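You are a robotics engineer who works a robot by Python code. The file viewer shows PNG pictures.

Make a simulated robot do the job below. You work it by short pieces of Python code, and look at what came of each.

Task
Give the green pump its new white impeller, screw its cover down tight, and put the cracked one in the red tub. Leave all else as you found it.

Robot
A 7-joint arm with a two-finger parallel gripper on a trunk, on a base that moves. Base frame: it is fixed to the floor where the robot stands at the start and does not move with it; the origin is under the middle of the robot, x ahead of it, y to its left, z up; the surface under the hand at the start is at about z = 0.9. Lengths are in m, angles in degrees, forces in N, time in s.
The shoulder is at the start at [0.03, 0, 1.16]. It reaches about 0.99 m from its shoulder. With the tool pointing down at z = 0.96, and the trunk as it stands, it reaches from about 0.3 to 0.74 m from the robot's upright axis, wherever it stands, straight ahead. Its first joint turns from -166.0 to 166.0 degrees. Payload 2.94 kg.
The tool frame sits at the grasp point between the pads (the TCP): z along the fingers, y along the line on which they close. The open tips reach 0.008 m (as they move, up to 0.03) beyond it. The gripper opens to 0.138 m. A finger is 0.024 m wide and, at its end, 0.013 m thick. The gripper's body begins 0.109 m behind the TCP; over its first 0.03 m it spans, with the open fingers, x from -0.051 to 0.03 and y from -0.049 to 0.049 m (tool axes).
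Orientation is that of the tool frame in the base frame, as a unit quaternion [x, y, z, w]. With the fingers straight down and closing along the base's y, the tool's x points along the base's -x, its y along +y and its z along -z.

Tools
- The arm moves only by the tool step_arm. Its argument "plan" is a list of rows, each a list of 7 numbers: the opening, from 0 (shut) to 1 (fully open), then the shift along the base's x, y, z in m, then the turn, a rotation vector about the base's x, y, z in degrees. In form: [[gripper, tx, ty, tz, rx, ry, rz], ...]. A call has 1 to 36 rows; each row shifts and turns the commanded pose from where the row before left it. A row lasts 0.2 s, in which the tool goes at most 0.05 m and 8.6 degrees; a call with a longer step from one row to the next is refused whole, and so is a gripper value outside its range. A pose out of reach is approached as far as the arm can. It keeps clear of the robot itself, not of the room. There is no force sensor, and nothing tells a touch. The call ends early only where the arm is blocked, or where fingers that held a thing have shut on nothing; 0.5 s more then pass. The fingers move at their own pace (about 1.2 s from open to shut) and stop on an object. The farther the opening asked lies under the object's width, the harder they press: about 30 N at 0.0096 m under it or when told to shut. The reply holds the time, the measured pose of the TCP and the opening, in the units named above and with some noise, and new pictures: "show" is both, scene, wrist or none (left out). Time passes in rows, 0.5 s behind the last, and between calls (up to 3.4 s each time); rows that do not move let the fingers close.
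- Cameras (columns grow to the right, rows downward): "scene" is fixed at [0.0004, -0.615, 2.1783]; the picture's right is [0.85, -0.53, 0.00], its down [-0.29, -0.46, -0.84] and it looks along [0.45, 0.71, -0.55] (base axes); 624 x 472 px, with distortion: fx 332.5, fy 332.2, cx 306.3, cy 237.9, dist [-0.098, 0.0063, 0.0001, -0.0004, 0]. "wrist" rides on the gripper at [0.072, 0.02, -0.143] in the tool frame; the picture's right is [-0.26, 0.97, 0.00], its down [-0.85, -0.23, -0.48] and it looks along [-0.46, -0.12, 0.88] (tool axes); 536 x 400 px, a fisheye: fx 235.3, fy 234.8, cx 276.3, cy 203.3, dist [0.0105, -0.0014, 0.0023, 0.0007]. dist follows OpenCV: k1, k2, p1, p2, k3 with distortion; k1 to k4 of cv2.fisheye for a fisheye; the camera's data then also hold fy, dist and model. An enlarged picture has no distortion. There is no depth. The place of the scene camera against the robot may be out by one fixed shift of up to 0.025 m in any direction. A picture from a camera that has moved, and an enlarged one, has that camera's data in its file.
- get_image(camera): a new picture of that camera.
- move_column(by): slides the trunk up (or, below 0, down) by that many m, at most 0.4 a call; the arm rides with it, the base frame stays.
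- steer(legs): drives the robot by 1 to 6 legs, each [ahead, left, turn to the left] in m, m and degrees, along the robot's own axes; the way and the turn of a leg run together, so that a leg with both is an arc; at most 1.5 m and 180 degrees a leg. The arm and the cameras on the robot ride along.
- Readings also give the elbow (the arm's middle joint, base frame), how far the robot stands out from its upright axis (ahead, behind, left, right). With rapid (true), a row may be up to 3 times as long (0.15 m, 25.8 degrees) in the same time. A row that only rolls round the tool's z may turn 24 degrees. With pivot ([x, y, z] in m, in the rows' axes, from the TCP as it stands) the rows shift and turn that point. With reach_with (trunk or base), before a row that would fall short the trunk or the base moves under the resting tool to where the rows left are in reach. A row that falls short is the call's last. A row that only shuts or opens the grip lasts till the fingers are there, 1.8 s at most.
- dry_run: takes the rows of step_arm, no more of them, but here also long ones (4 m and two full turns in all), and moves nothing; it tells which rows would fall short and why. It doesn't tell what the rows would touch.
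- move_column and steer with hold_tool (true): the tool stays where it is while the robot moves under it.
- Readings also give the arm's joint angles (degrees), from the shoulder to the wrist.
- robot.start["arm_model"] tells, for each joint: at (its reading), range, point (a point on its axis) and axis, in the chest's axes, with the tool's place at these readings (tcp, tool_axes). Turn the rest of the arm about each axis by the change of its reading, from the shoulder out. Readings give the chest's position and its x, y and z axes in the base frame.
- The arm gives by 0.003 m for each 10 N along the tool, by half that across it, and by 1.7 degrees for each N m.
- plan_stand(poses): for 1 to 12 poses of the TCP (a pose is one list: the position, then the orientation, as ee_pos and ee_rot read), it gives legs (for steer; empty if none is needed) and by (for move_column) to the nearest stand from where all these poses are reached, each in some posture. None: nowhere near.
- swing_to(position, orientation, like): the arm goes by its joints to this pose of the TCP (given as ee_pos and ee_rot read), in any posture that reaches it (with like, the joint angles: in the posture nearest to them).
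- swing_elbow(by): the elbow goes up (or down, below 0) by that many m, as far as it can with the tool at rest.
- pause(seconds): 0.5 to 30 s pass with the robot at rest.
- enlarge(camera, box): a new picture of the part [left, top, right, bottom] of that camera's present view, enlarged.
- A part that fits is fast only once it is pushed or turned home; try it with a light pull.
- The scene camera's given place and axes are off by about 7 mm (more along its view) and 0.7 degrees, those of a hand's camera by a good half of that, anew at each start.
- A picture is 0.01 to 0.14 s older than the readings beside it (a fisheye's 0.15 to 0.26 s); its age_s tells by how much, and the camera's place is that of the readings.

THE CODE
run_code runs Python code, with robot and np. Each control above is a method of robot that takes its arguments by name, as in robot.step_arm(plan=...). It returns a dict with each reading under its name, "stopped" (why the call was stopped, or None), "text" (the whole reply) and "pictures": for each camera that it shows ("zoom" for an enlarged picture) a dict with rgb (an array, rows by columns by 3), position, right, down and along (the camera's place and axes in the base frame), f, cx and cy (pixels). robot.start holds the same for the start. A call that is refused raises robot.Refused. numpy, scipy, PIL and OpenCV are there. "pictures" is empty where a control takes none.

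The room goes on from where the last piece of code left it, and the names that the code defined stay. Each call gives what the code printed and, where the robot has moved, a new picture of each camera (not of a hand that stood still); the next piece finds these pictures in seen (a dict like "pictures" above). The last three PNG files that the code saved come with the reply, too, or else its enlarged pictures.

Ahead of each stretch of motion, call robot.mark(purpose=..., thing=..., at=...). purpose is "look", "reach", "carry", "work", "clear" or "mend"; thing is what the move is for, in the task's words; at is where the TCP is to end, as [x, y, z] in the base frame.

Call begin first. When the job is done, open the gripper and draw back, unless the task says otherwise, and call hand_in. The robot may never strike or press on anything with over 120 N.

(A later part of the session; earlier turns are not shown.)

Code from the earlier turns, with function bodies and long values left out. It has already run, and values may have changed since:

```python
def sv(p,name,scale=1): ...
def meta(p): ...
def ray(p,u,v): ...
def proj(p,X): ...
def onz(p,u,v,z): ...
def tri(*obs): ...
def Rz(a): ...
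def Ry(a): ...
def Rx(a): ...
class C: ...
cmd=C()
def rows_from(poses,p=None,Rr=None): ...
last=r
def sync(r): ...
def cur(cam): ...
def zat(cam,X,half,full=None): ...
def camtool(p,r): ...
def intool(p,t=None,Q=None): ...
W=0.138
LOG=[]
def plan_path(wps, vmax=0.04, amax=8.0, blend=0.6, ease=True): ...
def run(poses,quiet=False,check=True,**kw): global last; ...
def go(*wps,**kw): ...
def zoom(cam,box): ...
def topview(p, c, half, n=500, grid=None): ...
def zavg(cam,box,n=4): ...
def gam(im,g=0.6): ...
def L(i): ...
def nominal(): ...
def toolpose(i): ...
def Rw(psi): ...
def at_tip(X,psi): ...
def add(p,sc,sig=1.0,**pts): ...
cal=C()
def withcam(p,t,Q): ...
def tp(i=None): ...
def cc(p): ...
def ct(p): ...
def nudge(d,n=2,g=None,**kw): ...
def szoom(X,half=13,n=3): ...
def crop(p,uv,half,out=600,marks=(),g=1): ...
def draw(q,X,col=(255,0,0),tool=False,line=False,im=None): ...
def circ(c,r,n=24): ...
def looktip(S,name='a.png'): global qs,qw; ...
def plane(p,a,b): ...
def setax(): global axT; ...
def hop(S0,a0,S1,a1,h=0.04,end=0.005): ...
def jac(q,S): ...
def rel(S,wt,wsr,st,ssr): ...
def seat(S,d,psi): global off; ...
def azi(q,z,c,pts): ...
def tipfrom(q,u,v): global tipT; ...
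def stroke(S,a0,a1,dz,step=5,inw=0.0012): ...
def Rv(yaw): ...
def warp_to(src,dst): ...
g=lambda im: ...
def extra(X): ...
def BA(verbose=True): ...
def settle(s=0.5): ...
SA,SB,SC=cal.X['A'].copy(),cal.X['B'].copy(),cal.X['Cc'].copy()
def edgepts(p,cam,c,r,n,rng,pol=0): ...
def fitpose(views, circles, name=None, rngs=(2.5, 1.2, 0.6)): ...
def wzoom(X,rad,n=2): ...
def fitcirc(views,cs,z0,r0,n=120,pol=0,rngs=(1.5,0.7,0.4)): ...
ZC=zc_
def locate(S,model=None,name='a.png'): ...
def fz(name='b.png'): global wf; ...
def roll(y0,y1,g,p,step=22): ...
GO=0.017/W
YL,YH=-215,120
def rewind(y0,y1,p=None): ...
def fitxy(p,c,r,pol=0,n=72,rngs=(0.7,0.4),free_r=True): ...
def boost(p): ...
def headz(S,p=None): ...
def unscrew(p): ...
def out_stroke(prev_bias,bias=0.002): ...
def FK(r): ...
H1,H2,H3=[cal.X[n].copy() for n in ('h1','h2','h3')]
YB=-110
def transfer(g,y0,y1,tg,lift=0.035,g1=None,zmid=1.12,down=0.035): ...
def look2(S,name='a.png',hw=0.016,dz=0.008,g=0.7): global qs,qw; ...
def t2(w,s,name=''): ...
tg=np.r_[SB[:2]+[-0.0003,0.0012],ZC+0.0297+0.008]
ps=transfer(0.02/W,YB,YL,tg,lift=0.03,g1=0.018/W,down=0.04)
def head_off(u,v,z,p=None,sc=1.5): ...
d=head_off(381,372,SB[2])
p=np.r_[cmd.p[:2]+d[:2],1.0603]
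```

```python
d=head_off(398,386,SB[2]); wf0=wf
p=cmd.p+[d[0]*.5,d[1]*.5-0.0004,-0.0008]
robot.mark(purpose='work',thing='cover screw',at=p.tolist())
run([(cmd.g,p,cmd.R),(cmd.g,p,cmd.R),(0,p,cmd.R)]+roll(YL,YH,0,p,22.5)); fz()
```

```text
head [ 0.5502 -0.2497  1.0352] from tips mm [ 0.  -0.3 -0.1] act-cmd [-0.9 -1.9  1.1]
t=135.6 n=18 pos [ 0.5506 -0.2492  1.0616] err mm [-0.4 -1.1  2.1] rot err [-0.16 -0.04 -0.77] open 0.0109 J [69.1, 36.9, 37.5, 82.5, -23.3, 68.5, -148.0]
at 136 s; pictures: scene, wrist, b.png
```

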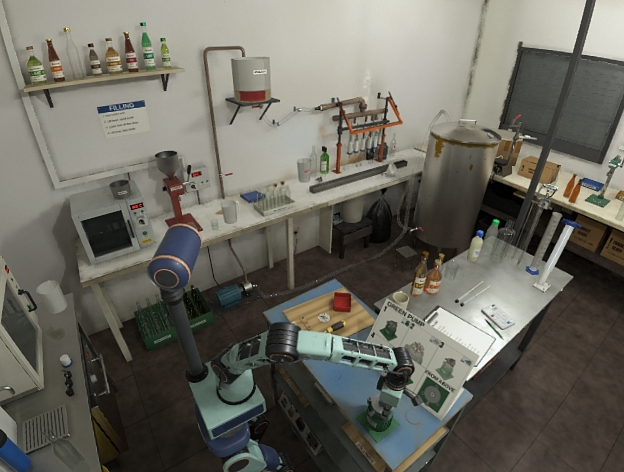

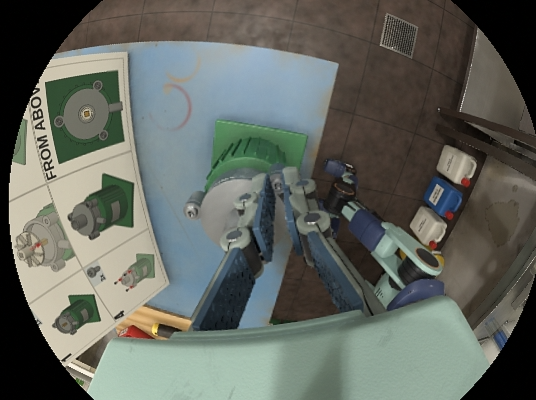

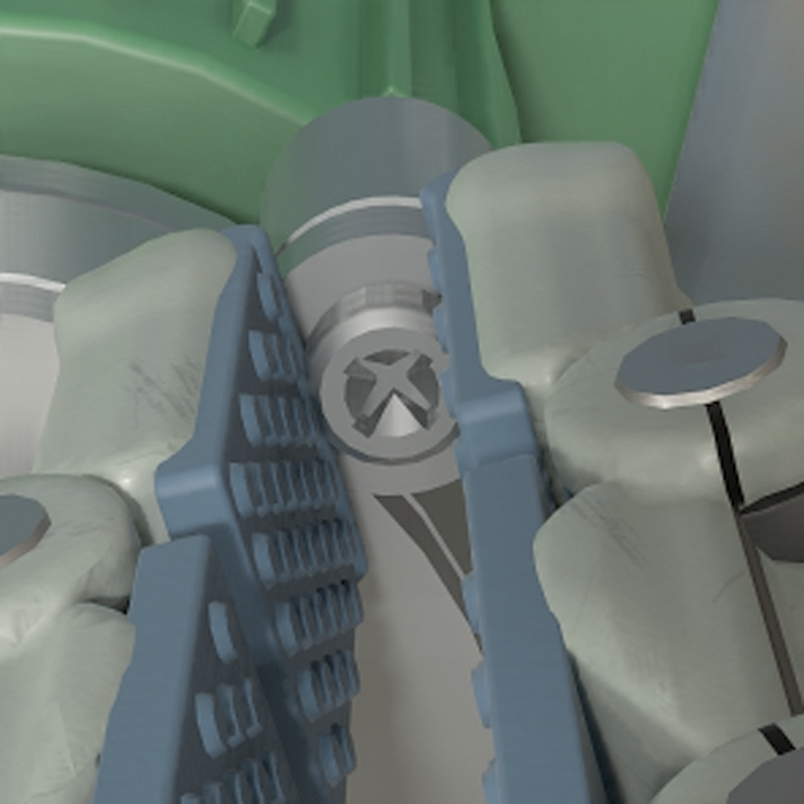

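```python
def out_stroke(rise=0.0009,y0=None,y1=None,dxy=(0,0)):
    ya=round(float(np.degrees(np.arctan2(*(-cmd.R.apply([1,0,0]))[1::-1]))),3); y0=YL if y0 is None else y0; y1=YH if y1 is None else y1
    p=cmd.p.copy(); q=p+[dxy[0],dxy[1],rise]
    ps=[(GO,p,cmd.R)]+roll(ya,y0,GO,p,23.95)+[(GO,q,Rv(y0)),(0,q,Rv(y0))]+roll(y0,y1,0,q,22.5)
    r=run(ps); assert 0.009<r['opening']<0.012; return r
ims=[]
for i in range(4):
    out_stroke(0.001 if i else 0.0012); fz(); ims.append(gam(wf,0.7)[60:400,130:400])
settle(); z0=last['ee_pos'][2]
nudge([0,0,0.0045],1); settle(); fz(); ims.append(gam(wf,0.7)[60:400,130:400]); print('rose',last['ee_pos'][2]-z0)
sv(np.hstack(ims),'b.png',1.3)
```

```text
t=143.0 n=32 pos [ 0.5503 -0.2488  1.0615] err mm [-0.7 -0.7  0.8] rot err [-0.16 -0.04 -1.18] open 0.0106 J [69.0, 36.5, 37.1, 82.9, -22.8, 68.0, -147.9] 
t=150.8 n=32 pos [ 0.5521 -0.2491  1.0609] err mm [ 1.1 -1.  -0.8] rot err [-0.31 -0.08 -0.83] open 0.0108 J [68.7, 36.5, 36.8, 82.7, -22.8, 68.1, -148.3] 
t=158.5 n=32 pos [ 0.5517 -0.2484  1.0633] err mm [ 0.7 -0.3  0.6] rot err [-0.   -0.   -0.67] open 0.0108 J [68.9, 36.7, 37.2, 82.2, -22.9, 68.8, -148.4] 
t=166.5 n=32 pos [ 0.5512 -0.248   1.0637] err mm [0.2 0.1 0. ] rot err [-0.21 -0.14 -0.41] open 0.0105 J [69.0, 36.3, 37.0, 82.8, -22.7, 68.2, -148.6] 
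t=167.0 pos [ 0.5512 -0.2479  1.0636] err mm [ 0.2  0.2 -0.1] rot err [-0.31 -0.08 -0.41] open 0.0105 [69.0, 36.3, 37.1, 82.8, -22.8, 68.2, -148.6]
t=167.5 n=1 pos [ 0.5511 -0.2485  1.0656] err mm [ 0.1 -0.4 -2.6] rot err [-0.06 -0.1  -0.67] open 0.0105 J [68.9, 36.2, 37.0, 82.3, -22.5, 68.8, -148.6] 
t=168.0 pos [ 0.5513 -0.2487  1.0656] err mm [ 0.3 -0.6 -2.6] rot err [-0.06 -0.1  -0.83] open 0.0105 [68.9, 36.2, 37.0, 82.3, -22.5, 68.8, -148.5]
rose 0.0020000000000000018
at 168 s; pictures: scene, wrist, b.png
```

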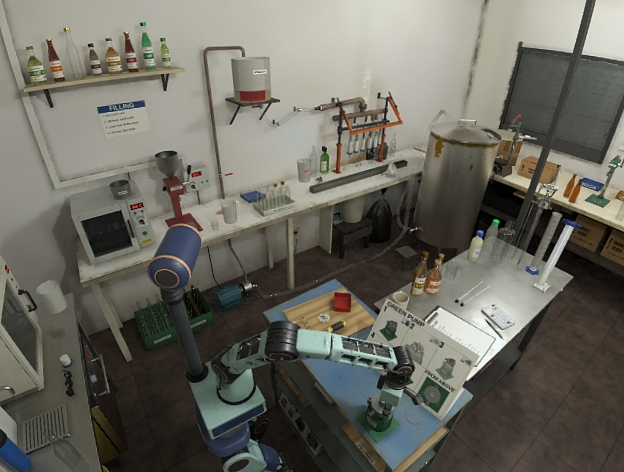

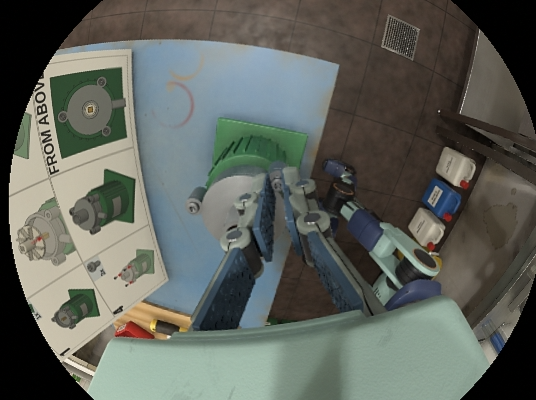

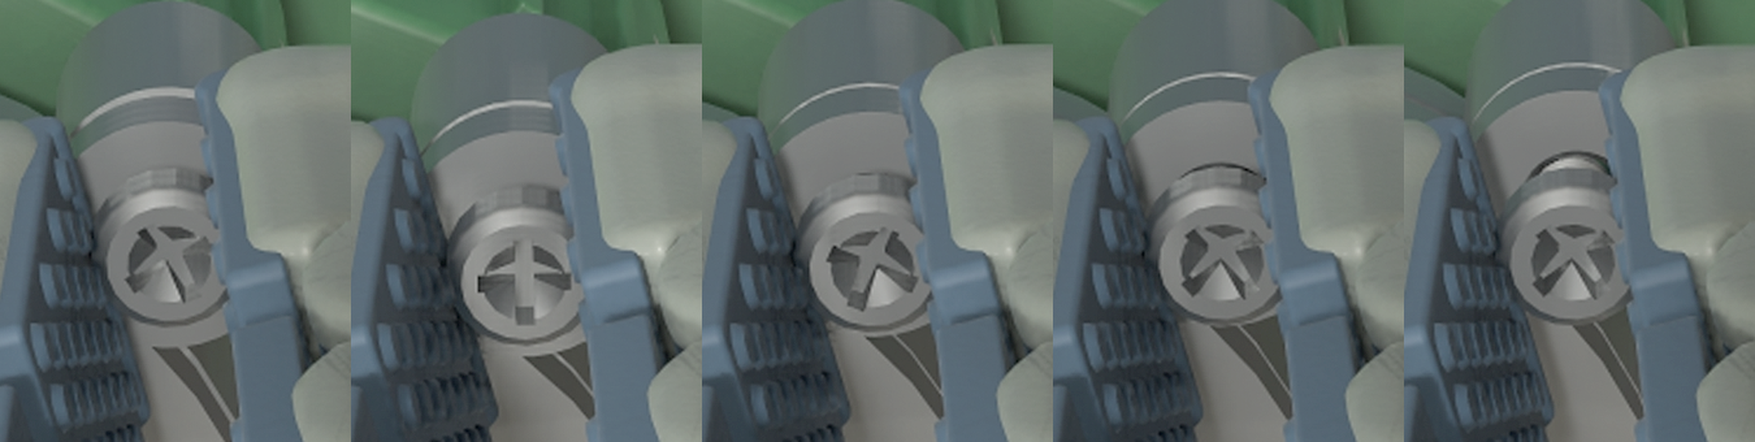

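```python
def screw_tool(u,v,zt,p=None):
    o,d=ray(ct(p or wf),u,v); X=o+d*(zt-o[2])/d[2]; print('screw in tool',X*1000); return X
sT=screw_tool(257.7,263.8,0.0245)
tg=H2+[0,0,0.014+0.0045]-Rv(YB).apply(sT)+[0.0008,0.001,0.0012]
robot.mark(purpose='carry',thing='cover screw',at=(tg-[0,0,0.01]).tolist())
run(transfer(0,YH,YB,tg,lift=0.042)); settle(); look2(H2,dz=0.01)
```

```text
screw in tool [ 0.4408 -0.4633 24.5   ]
t=174.5 n=30 pos [0.6022 0.3556 0.958 ] err mm [-1.2  0.1 -1. ] rot err [ 0.13 -0.19 -1.19] open 0.0105 J [-16.0, 32.0, 12.9, 102.9, -9.4, 46.0, 144.5] 
t=175.0 pos [0.6023 0.3556 0.9583] err mm [-1.1  0.1 -0.7] rot err [ 0.13 -0.19 -1.19] open 0.0105 [-16.0, 32.0, 12.9, 102.8, -9.4, 46.1, 144.4]
at 175 s; pictures: scene, wrist, a.png
```

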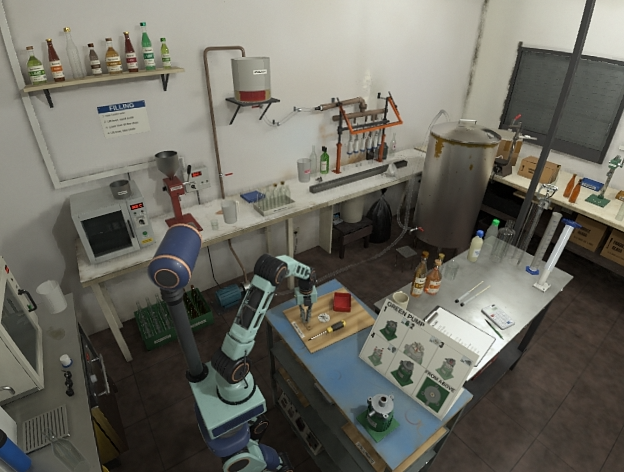

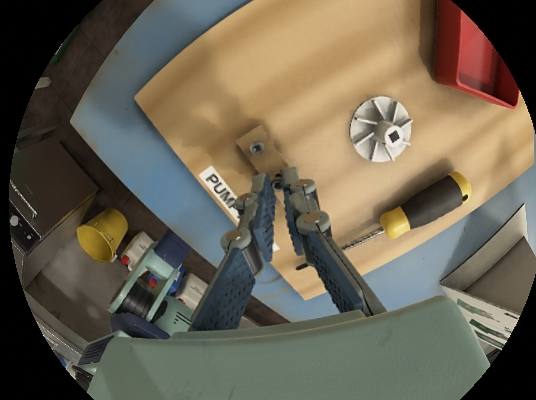

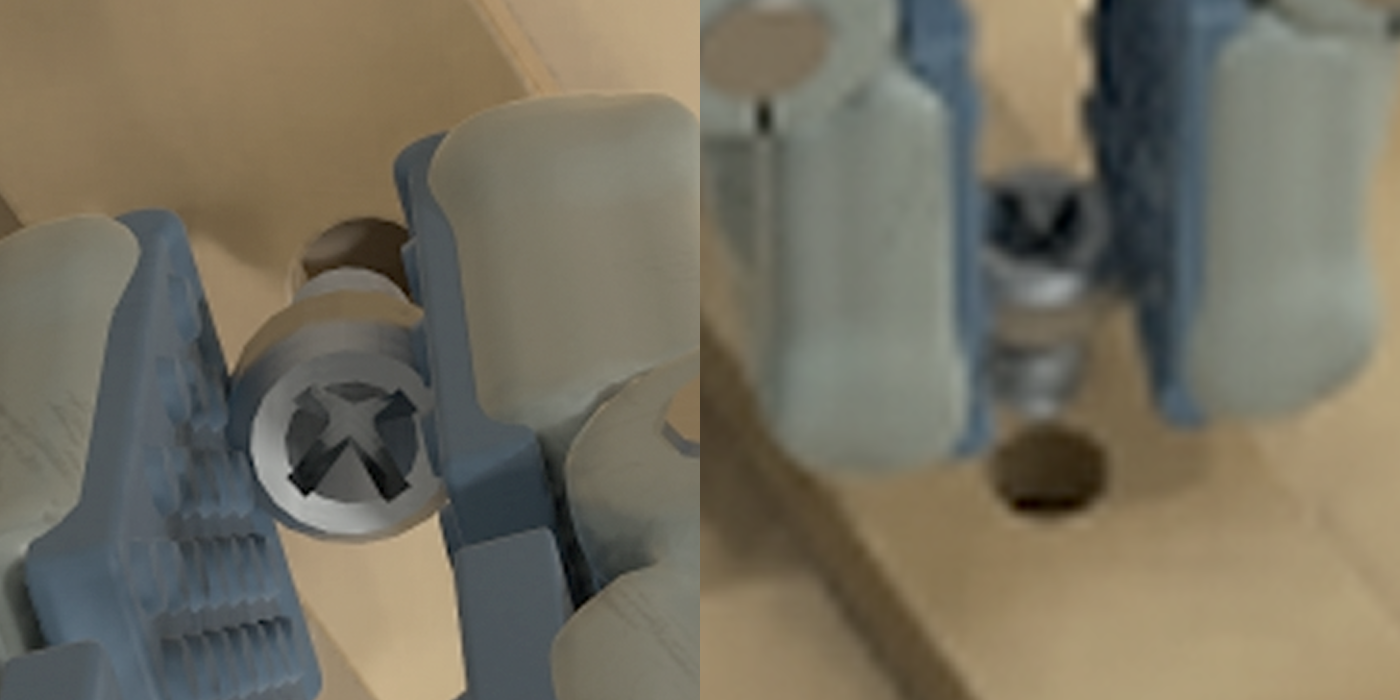

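```python
Xh=t2((362,283),(351,472),'hole'); Xt=t2((352,443),(343,214),'head'); Xe=t2((351,318),(338,378),'end'); print((Xt-Xh)*1000,(Xe-Xh)*1000)
def put(Xh,Xt,Xe):
    d=Xh-(0.7*Xe+0.3*Xt); dz=Xh[2]+0.0095-Xt[2]; p0=cmd.p.copy()
    run([(0,p0+[d[0],d[1],dz*s],cmd.R) for s in (0.25,0.55,0.85,1)]); settle()
put(Xh,Xt,Xe); look2(H2,dz=0.006)
```

```text
hole [0.6023 0.3544 0.9154] [0.0002, 0.0002] tool mm [ 0.  -0.  43.8]
head [0.6023 0.3554 0.9356] [0.0002, 0.0002] tool mm [ 1.1 -0.3 23.5]
end [0.6023 0.3556 0.922 ] [0.0004, 0.0004] tool mm [ 1.2 -0.4 37.1]
[ 0.0083  1.0326 20.2677] [0.0018 1.2008 6.6492]
t=176.1 n=4 pos [0.6032 0.3545 0.9489] err mm [-0.2  0.1  0.7] rot err [ 0.13 -0.19 -1.03] open 0.0105 J [-16.2, 33.0, 12.5, 103.1, -9.6, 44.7, 144.4] 
t=176.6 pos [0.603  0.3544 0.9489] err mm [-0.4  0.   0.7] rot err [ 0.13 -0.19 -1.19] open 0.0105 [-16.2, 33.0, 12.5, 103.2, -9.6, 44.7, 144.4]
at 177 s; pictures: scene, wrist, a.png
```

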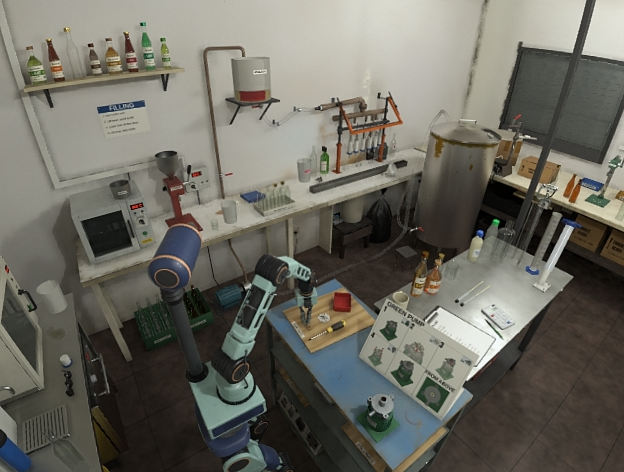

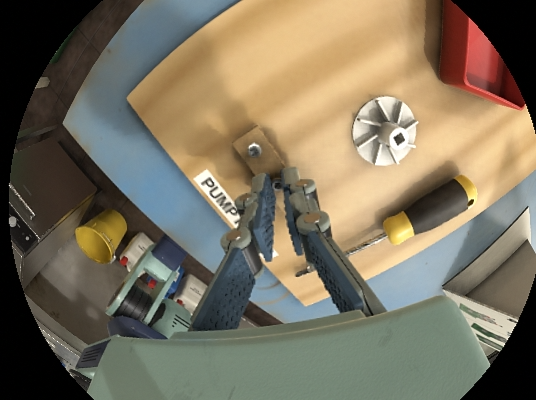

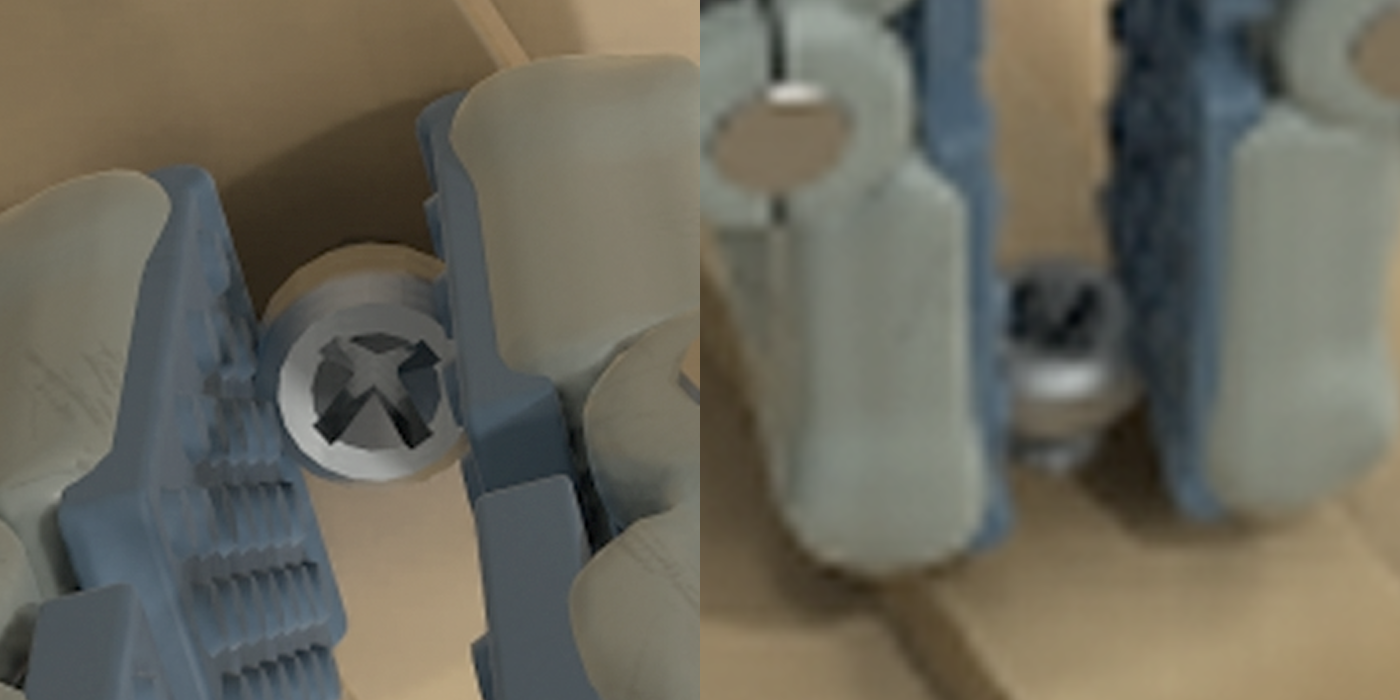

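```python
p=cmd.p+[-0.0003,0,-0.001]
robot.mark(purpose='clear',thing='cover screw',at=(p+[0,0,0.03]).tolist())
run([(0,p,cmd.R),(0,p,cmd.R),(0.0175/W,p,cmd.R)]); settle(); look2(H2,dz=0.006); qw2,qs2=qw,qs
tg=np.r_[SC[:2]+[-0.0005,0.002],ZC+0.0297+0.007]
robot.mark(purpose='reach',thing='cover screw',at=(tg-[0,0,0.007]).tolist())
run(transfer(0.0175/W,YB,-210,tg,lift=0.03,down=0.04)); settle(); fz()
```

```text
t=177.5 n=3 pos [0.6023 0.3538 0.9459] err mm [-0.8 -0.6 -1.3] rot err [ 0.13 -0.19 -0.94] open 0.0172 J [-15.0, 33.0, 14.0, 103.5, -10.9, 44.6, 145.4] 
t=178.0 pos [0.6024 0.3538 0.946 ] err mm [-0.7 -0.6 -1.2] rot err [ 0.13 -0.19 -1.03] open 0.0172 [-15.0, 33.0, 14.0, 103.5, -10.9, 44.6, 145.4]
t=182.1 n=18 pos [ 0.6201 -0.2029  1.0675] err mm [ 1.7  2.6 -0.2] rot err [-0.06 -0.22 -0.85] open 0.0172 J [26.5, 35.8, -16.0, 76.4, 10.1, 69.0, 167.4] 
t=182.6 pos [ 0.62   -0.2031  1.0677] err mm [ 1.6  2.4 -0. ] rot err [-0.09 -0.33 -0.74] open 0.0172 [26.5, 35.8, -16.1, 76.4, 10.1, 68.9, 167.4]
at 183 s; pictures: scene, wrist, a.png, b.png
```

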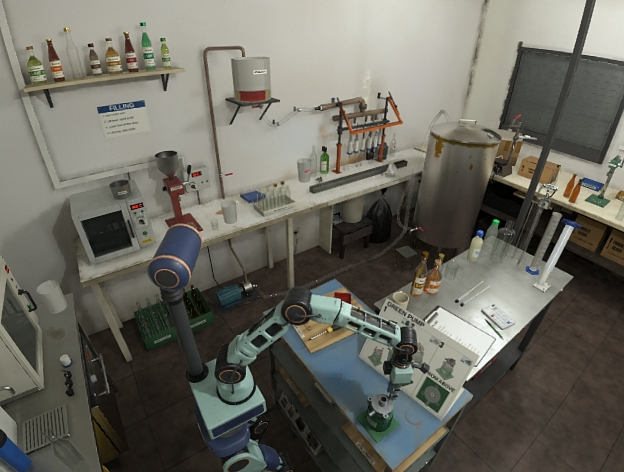

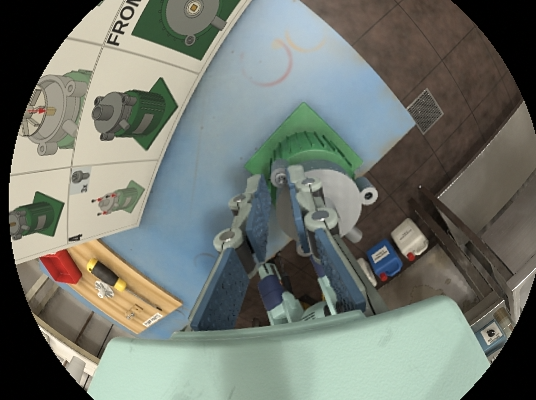

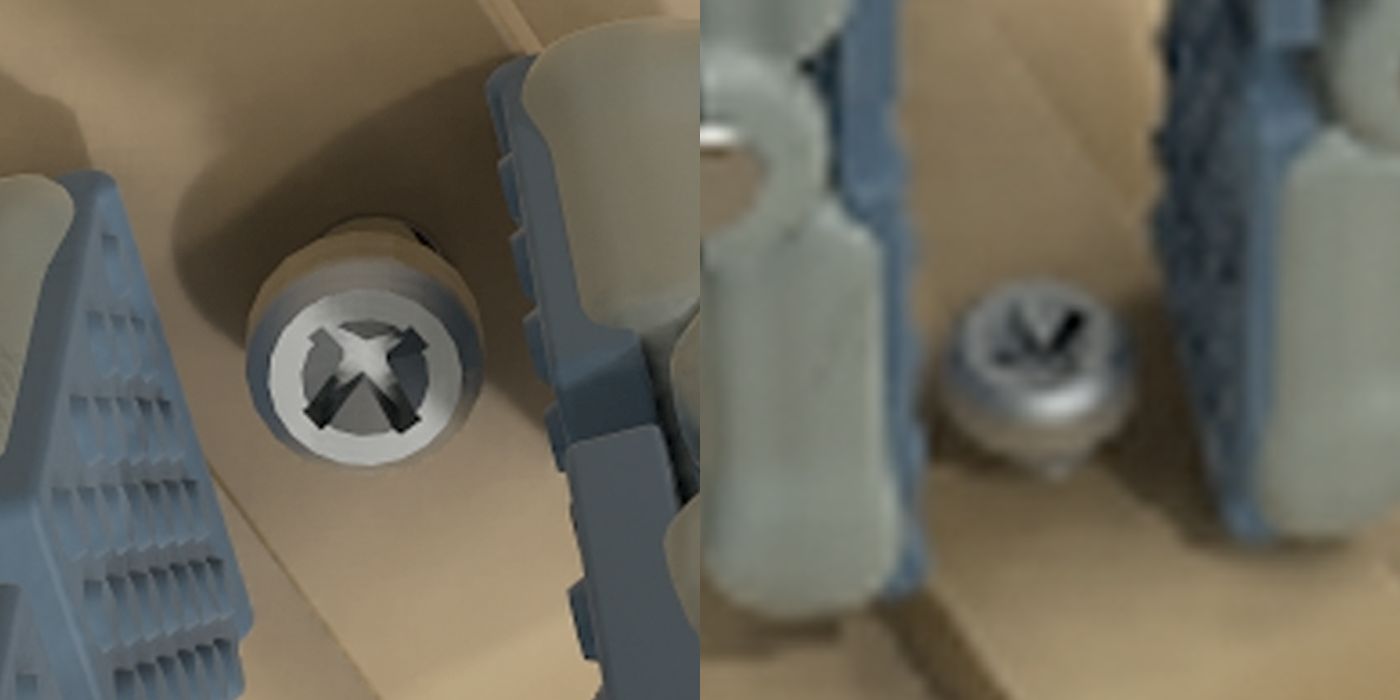

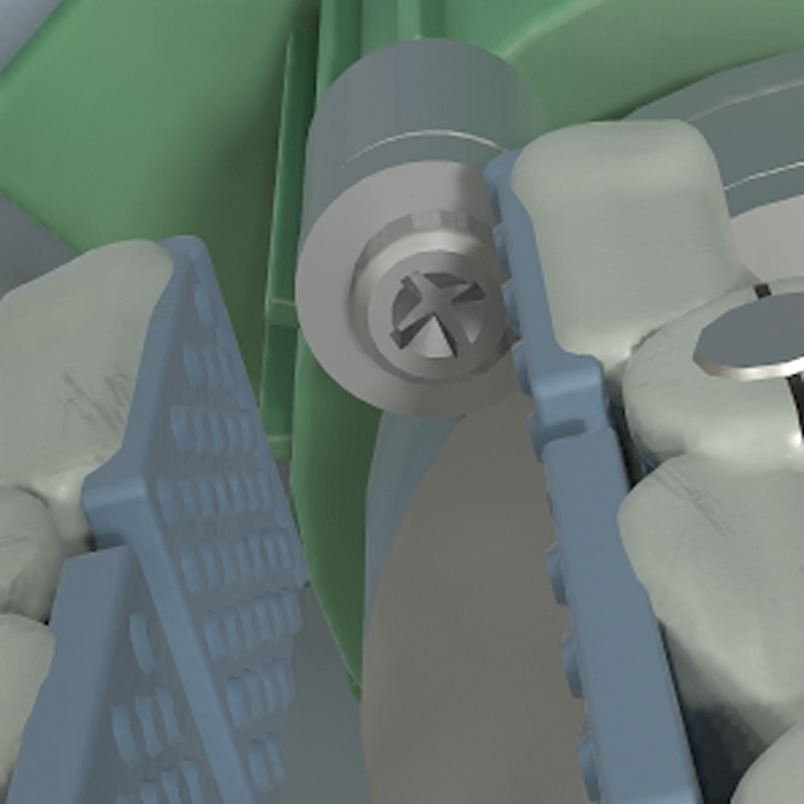

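```python
K2=tri((cc(qw2),366,378),(cc(qs2),340,338))[0]; print(K2)
d=head_off(437,315,SC[2])
p=np.r_[cmd.p[:2]+d[:2]*0.9,1.0600]; print(p)
run([(cmd.g,p+[0,0,0.0065],Rv(-208)),(cmd.g,p+[0,0,0.003],Rv(-208)),(cmd.g,p,Rv(-208))]); settle(); fz()
```

```text
[0.602  0.3545 0.9225]
head [ 0.618  -0.2076  1.0352] from tips mm [-0.4 -3.3 -6.7] act-cmd [-0.1  1.3  0.1]
[ 0.618  -0.2085  1.06  ]
t=183.3 n=3 pos [ 0.618  -0.2073  1.0612] err mm [0.  1.2 1.2] rot err [-0.19 -0.31 -0.96] open 0.0166 J [27.1, 36.5, -15.7, 76.5, 10.1, 68.1, 165.2] 
t=183.8 pos [ 0.618  -0.2073  1.0611] err mm [0.  1.2 1.1] rot err [-0.31 -0.28 -0.96] open 0.0166 [27.1, 36.5, -15.8, 76.5, 10.0, 68.1, 165.2]
at 184 s; pictures: scene, wrist, b.png
```

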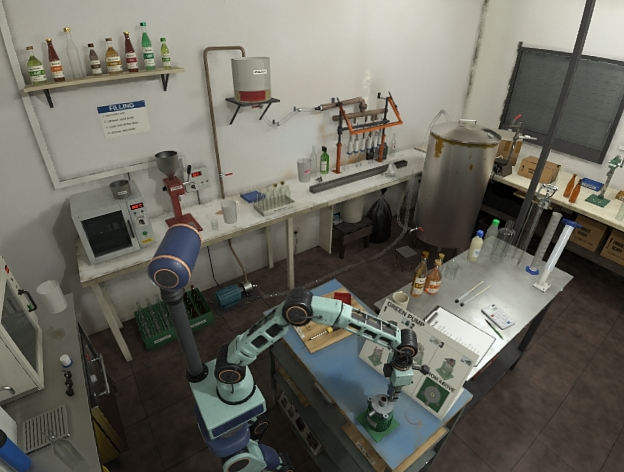

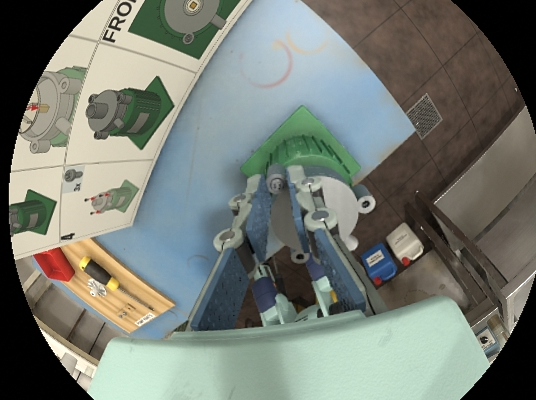

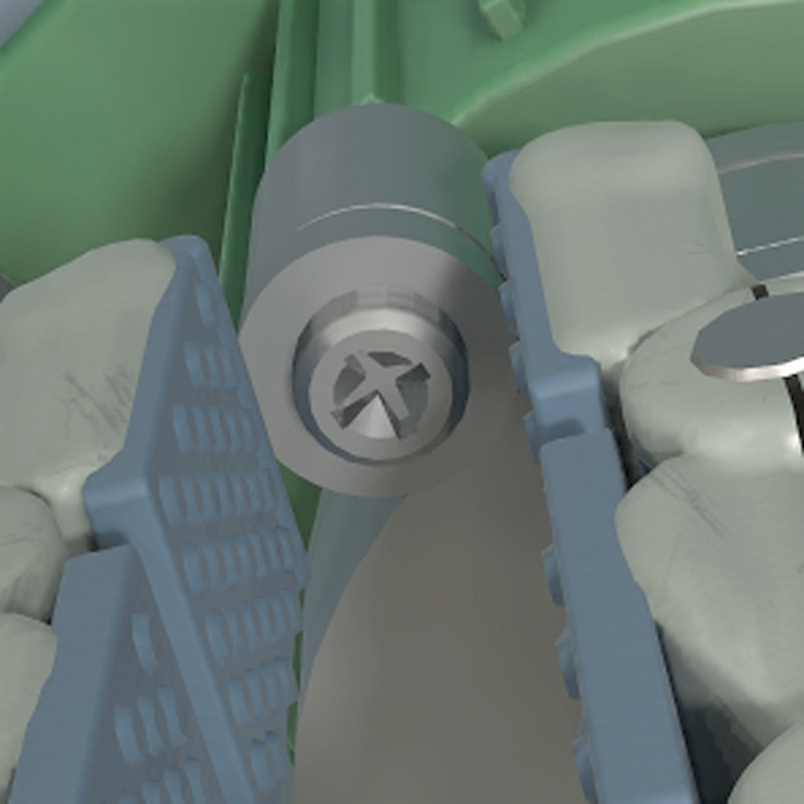

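```python
d=head_off(380,396,SC[2])
p=cmd.p+[0.0004,0.0009,-0.0004]
robot.mark(purpose='work',thing='cover screw',at=p.tolist())
run([(cmd.g,p,cmd.R),(0,p,cmd.R)]+roll(-208,128,0,p,22.5)); fz(); ims=[gam(wf,0.7)[60:400,130:400]]
assert 0.009<last['opening']<0.012
for i in range(4):
    out_stroke(0.001,-208,128); fz(); ims.append(gam(wf,0.7)[60:400,130:400])
z0=last['ee_pos'][2]
nudge([0,0,0.005],1); settle(); fz(); ims.append(gam(wf,0.7)[60:400,130:400]); print('rose',last['ee_pos'][2]-z0)
sv(np.hstack(ims),'b.png',1.1)
```

```text
head [ 0.6175 -0.2069  1.0352] from tips mm [ 0.3  1.1 -0.4] act-cmd [-0.9  0.6  1.5]
t=188.4 n=17 pos [ 0.6196 -0.207   1.0617] err mm [1.2 0.6 2.1] rot err [-0.15 -0.31 -0.72] open 0.01 J [67.7, 46.1, 53.4, 76.3, -36.8, 75.2, -141.3] 
t=196.3 n=33 pos [ 0.6192 -0.2069  1.0597] err mm [ 0.8  0.7 -0.9] rot err [ 0.   -0.26 -0.62] open 0.01 J [68.3, 46.4, 54.4, 76.4, -37.3, 75.5, -141.2] 
t=204.8 n=33 pos [ 0.6195 -0.2074  1.0602] err mm [ 1.1  0.2 -1.4] rot err [ 0.16 -0.2  -0.72] open 0.01 J [68.0, 46.3, 53.8, 76.2, -36.9, 75.5, -141.5] 
t=212.8 n=33 pos [ 0.6187 -0.2063  1.0631] err mm [0.3 1.3 0.5] rot err [ 0.11 -0.31 -0.82] open 0.01 J [68.0, 46.0, 53.7, 76.4, -36.6, 75.3, -141.5] 
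t=220.7 n=33 pos [ 0.6187 -0.2068  1.063 ] err mm [ 0.3  0.8 -0.6] rot err [ 0.1  -0.05 -0.72] open 0.01 J [67.6, 45.9, 53.0, 76.1, -36.1, 75.4, -142.0] 
t=221.2 n=1 pos [ 0.6167 -0.2074  1.0678] err mm [-1.7  0.2 -0.8] rot err [ 0.1  -0.05 -0.82] open 0.01 J [67.6, 45.6, 53.0, 75.7, -35.9, 75.9, -142.1] 
t=221.7 pos [ 0.6172 -0.207   1.0679] err mm [-1.2  0.6 -0.7] rot err [ 0.1  -0.05 -0.98] open 0.01 [67.6, 45.6, 52.9, 75.7, -35.9, 75.9, -141.9]
rose 0.0049000000000001265
at 222 s; pictures: scene, wrist, b.png
```

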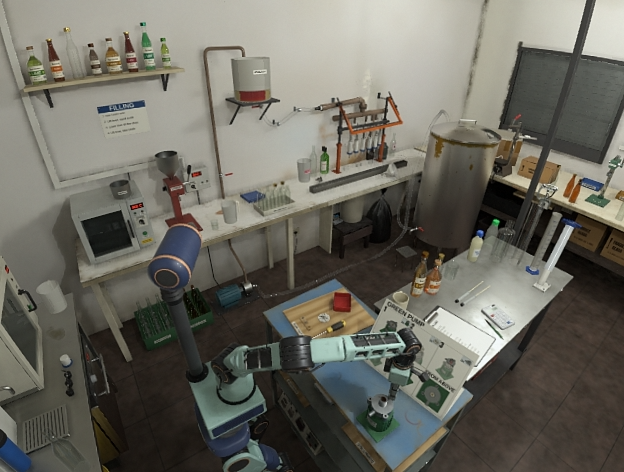

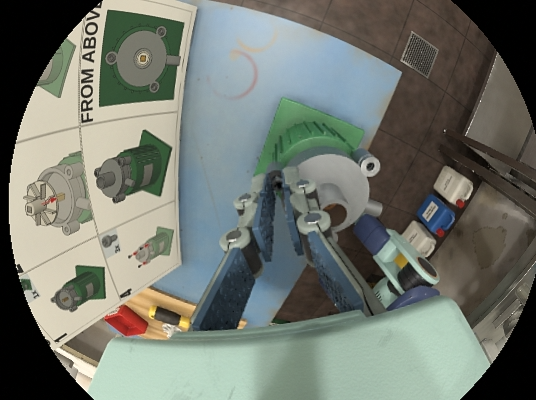

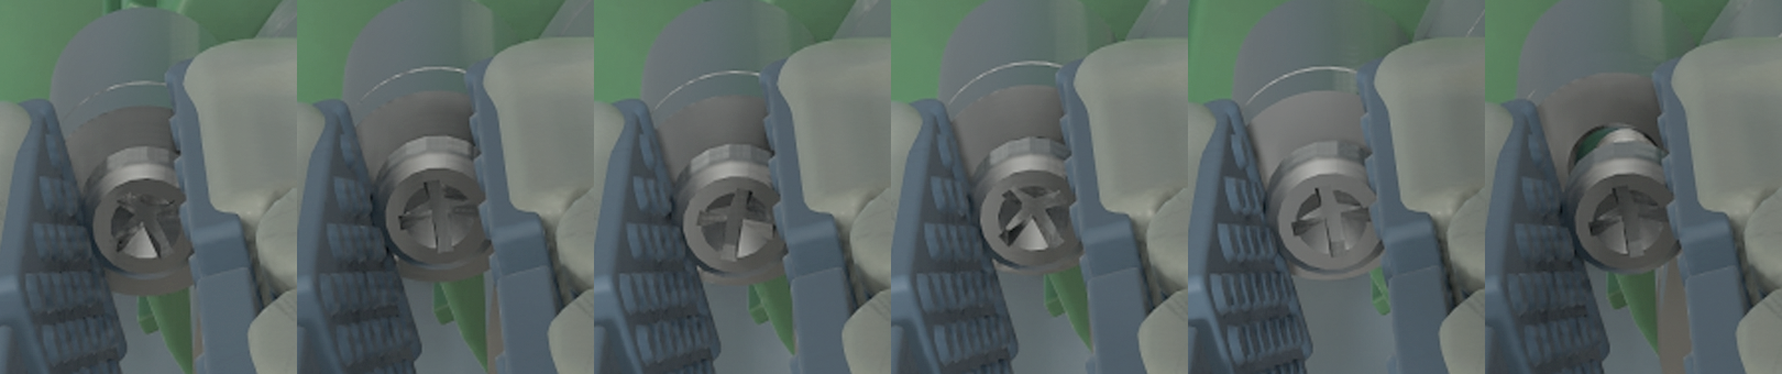

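```python
sN=zavg('scene',[358,384,402,418]); sv(sN,'a.png',2); fz()
```

```text
at 222 s; pictures: a.png, b.png
```

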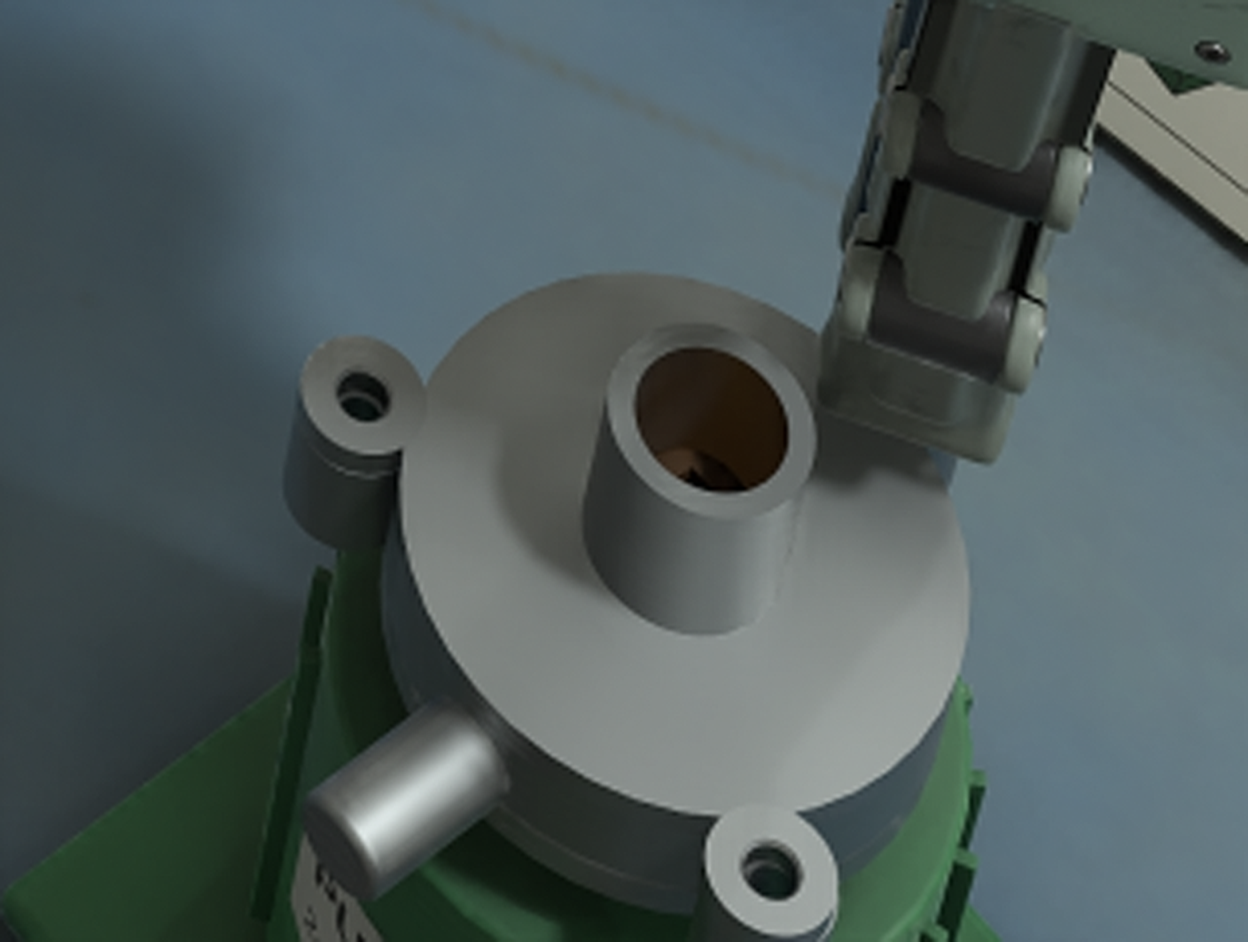

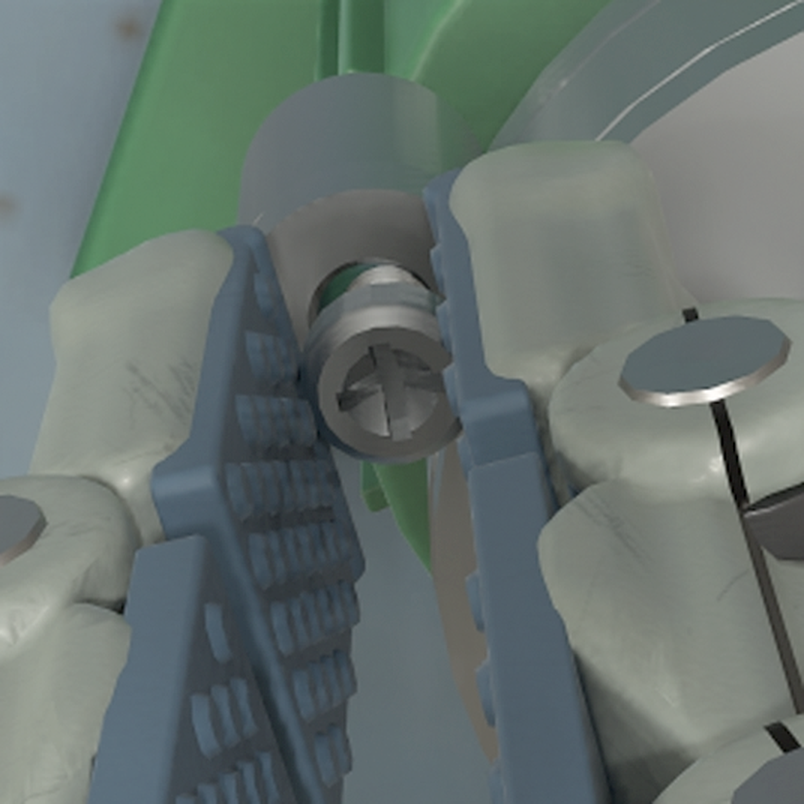

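```python
sT=screw_tool(390/1.5,391/1.5,0.0245)
tg=H1+[0,0,0.014+0.0035]-Rv(YB).apply(sT)+[0.0008,0.0003,0.0008]
robot.mark(purpose='carry',thing='cover screw',at=(tg-[0,0,0.01]).tolist())
run(transfer(0,128,YB,tg,lift=0.04)); settle(); look2(H1,dz=0.01)
sN=zavg('scene',[360,388,402,422],6); sv(sN,'b.png',2)
```

```text
screw in tool [ 0.6874 -0.1819 24.5   ]
t=228.3 n=31 pos [0.6012 0.3221 0.9559] err mm [-0.1 -0.5 -1.7] rot err [ 0.41  0.01 -0.62] open 0.01 J [-8.1, 30.8, 17.9, 106.1, -12.4, 44.8, 143.0] 
t=228.8 pos [0.6012 0.322  0.9561] err mm [-0.1 -0.6 -1.5] rot err [ 0.41  0.01 -0.62] open 0.01 [-8.1, 30.8, 17.9, 106.1, -12.4, 44.8, 142.9]
at 229 s; pictures: scene, wrist, a.png, b.png
```

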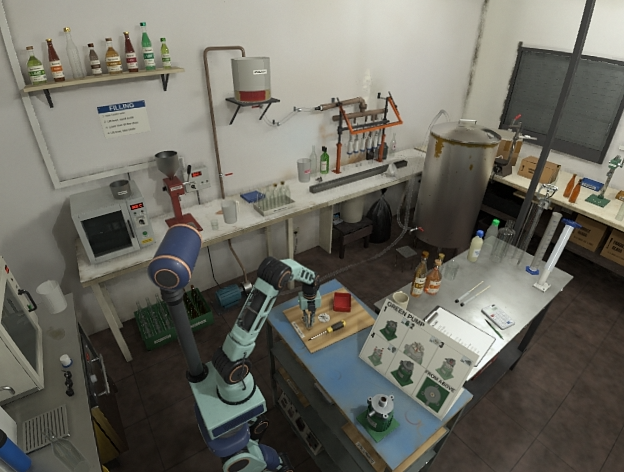

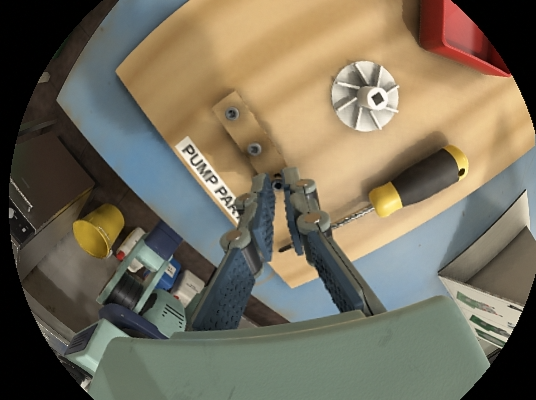

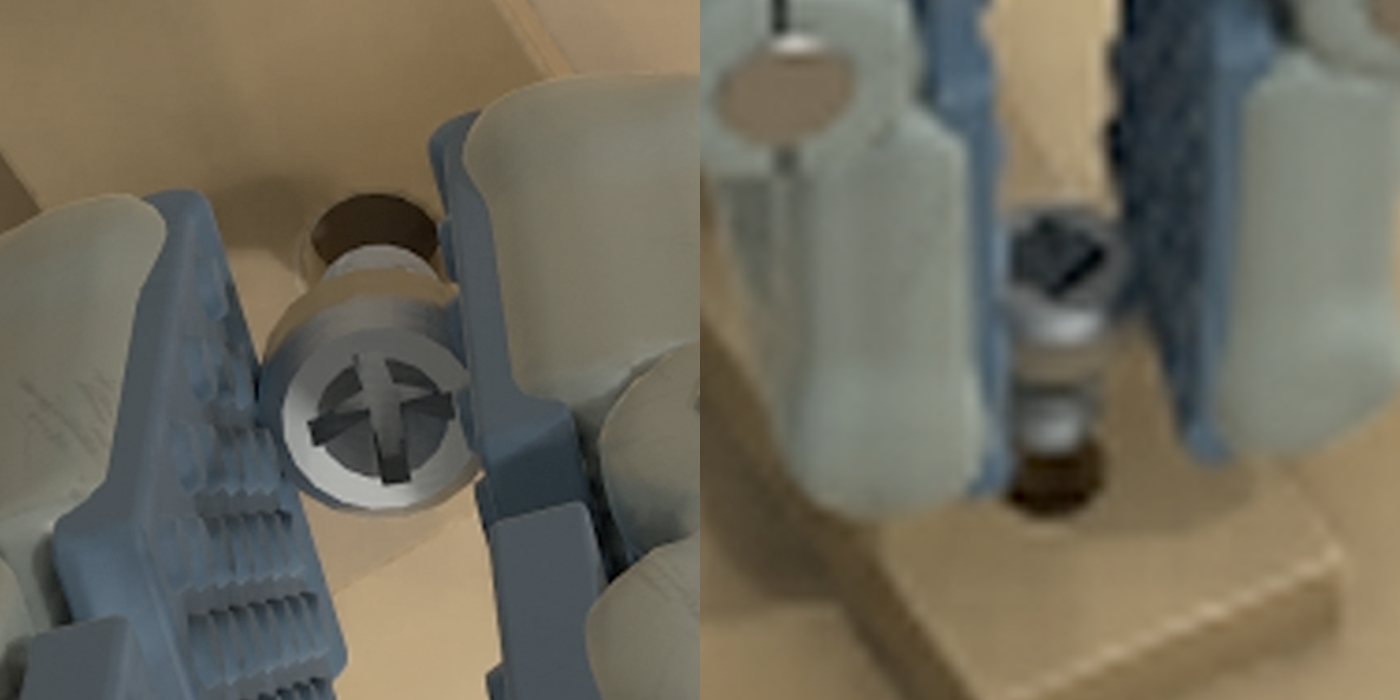

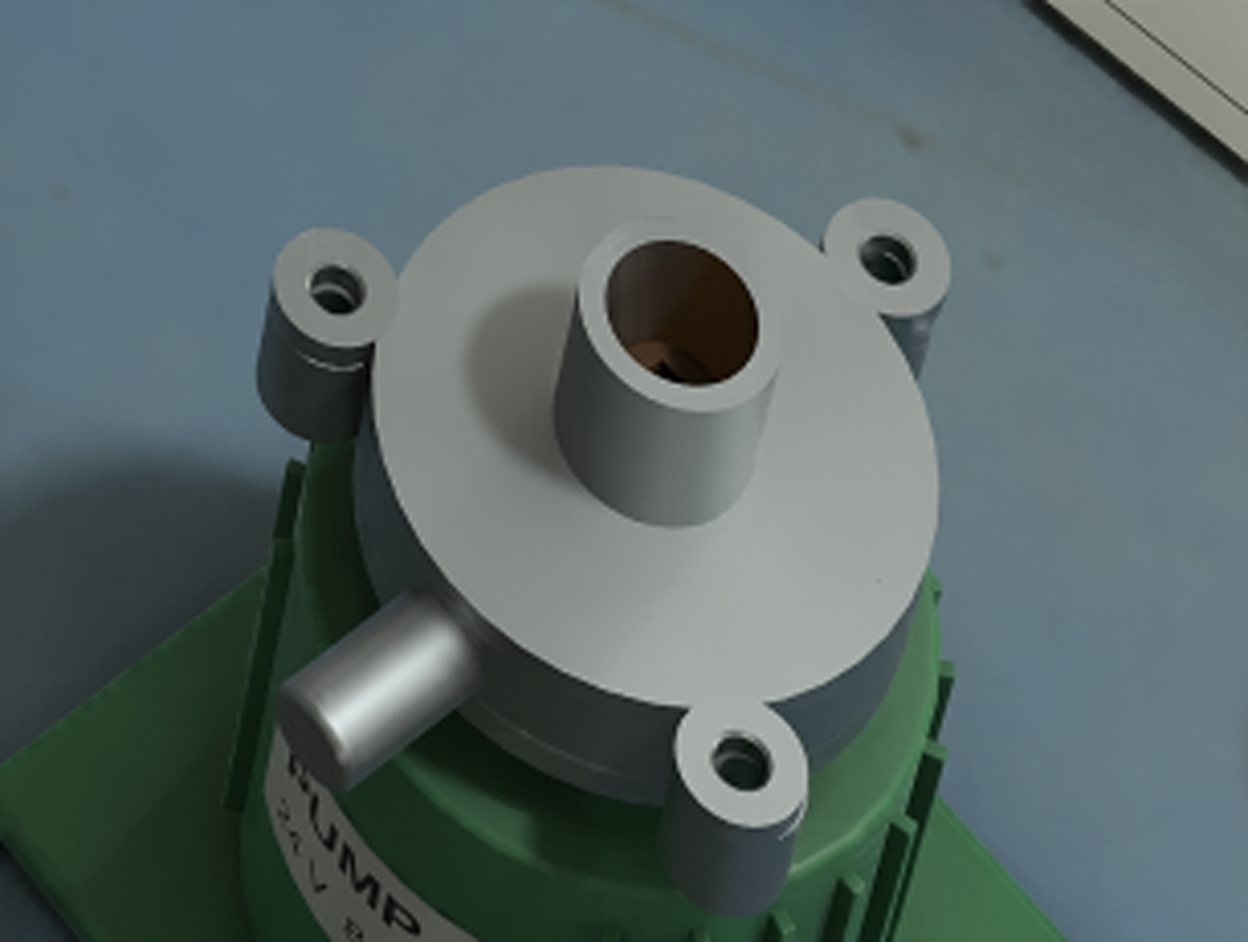

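```python
Xh=t2((372,261),(351,472),'hole'); Xt=t2((382,418),(358,252),'head'); Xe=t2((381,294),(352,416),'end'); print((Xt-Xh)*1000,(Xe-Xh)*1000)
wI=wzoom(cal.X['hub']-[0,0,0.012],0.04,3); sv(wI,'b.png',2)
put(Xh,Xt,Xe); look2(H1,dz=0.006)
```

```text
hole [0.6011 0.3228 0.9145] [0.0004, 0.0004] tool mm [ 0.9 -1.  42.4]
head [0.6014 0.3226 0.9327] [0.0005, 0.0005] tool mm [ 1.  -0.7 24.1]
end [0.6014 0.3228 0.919 ] [0.0006, 0.0006] tool mm [ 1.1 -0.7 37.9]
[ 0.2843 -0.2106 18.2801] [ 0.2677 -0.0018  4.5026]
t=230.0 n=4 pos [0.6004 0.3236 0.9473] err mm [-0.6  0.9 -1.5] rot err [-0.07  0.09 -0.68] open 0.01 J [-9.0, 31.6, 17.2, 106.4, -13.0, 43.9, 143.8] 
t=230.5 pos [0.6004 0.3235 0.9473] err mm [-0.6  0.8 -1.5] rot err [-0.07  0.09 -0.68] open 0.01 [-9.0, 31.6, 17.2, 106.5, -13.0, 43.8, 143.8]
at 230 s; pictures: scene, wrist, b.png, a.png
```

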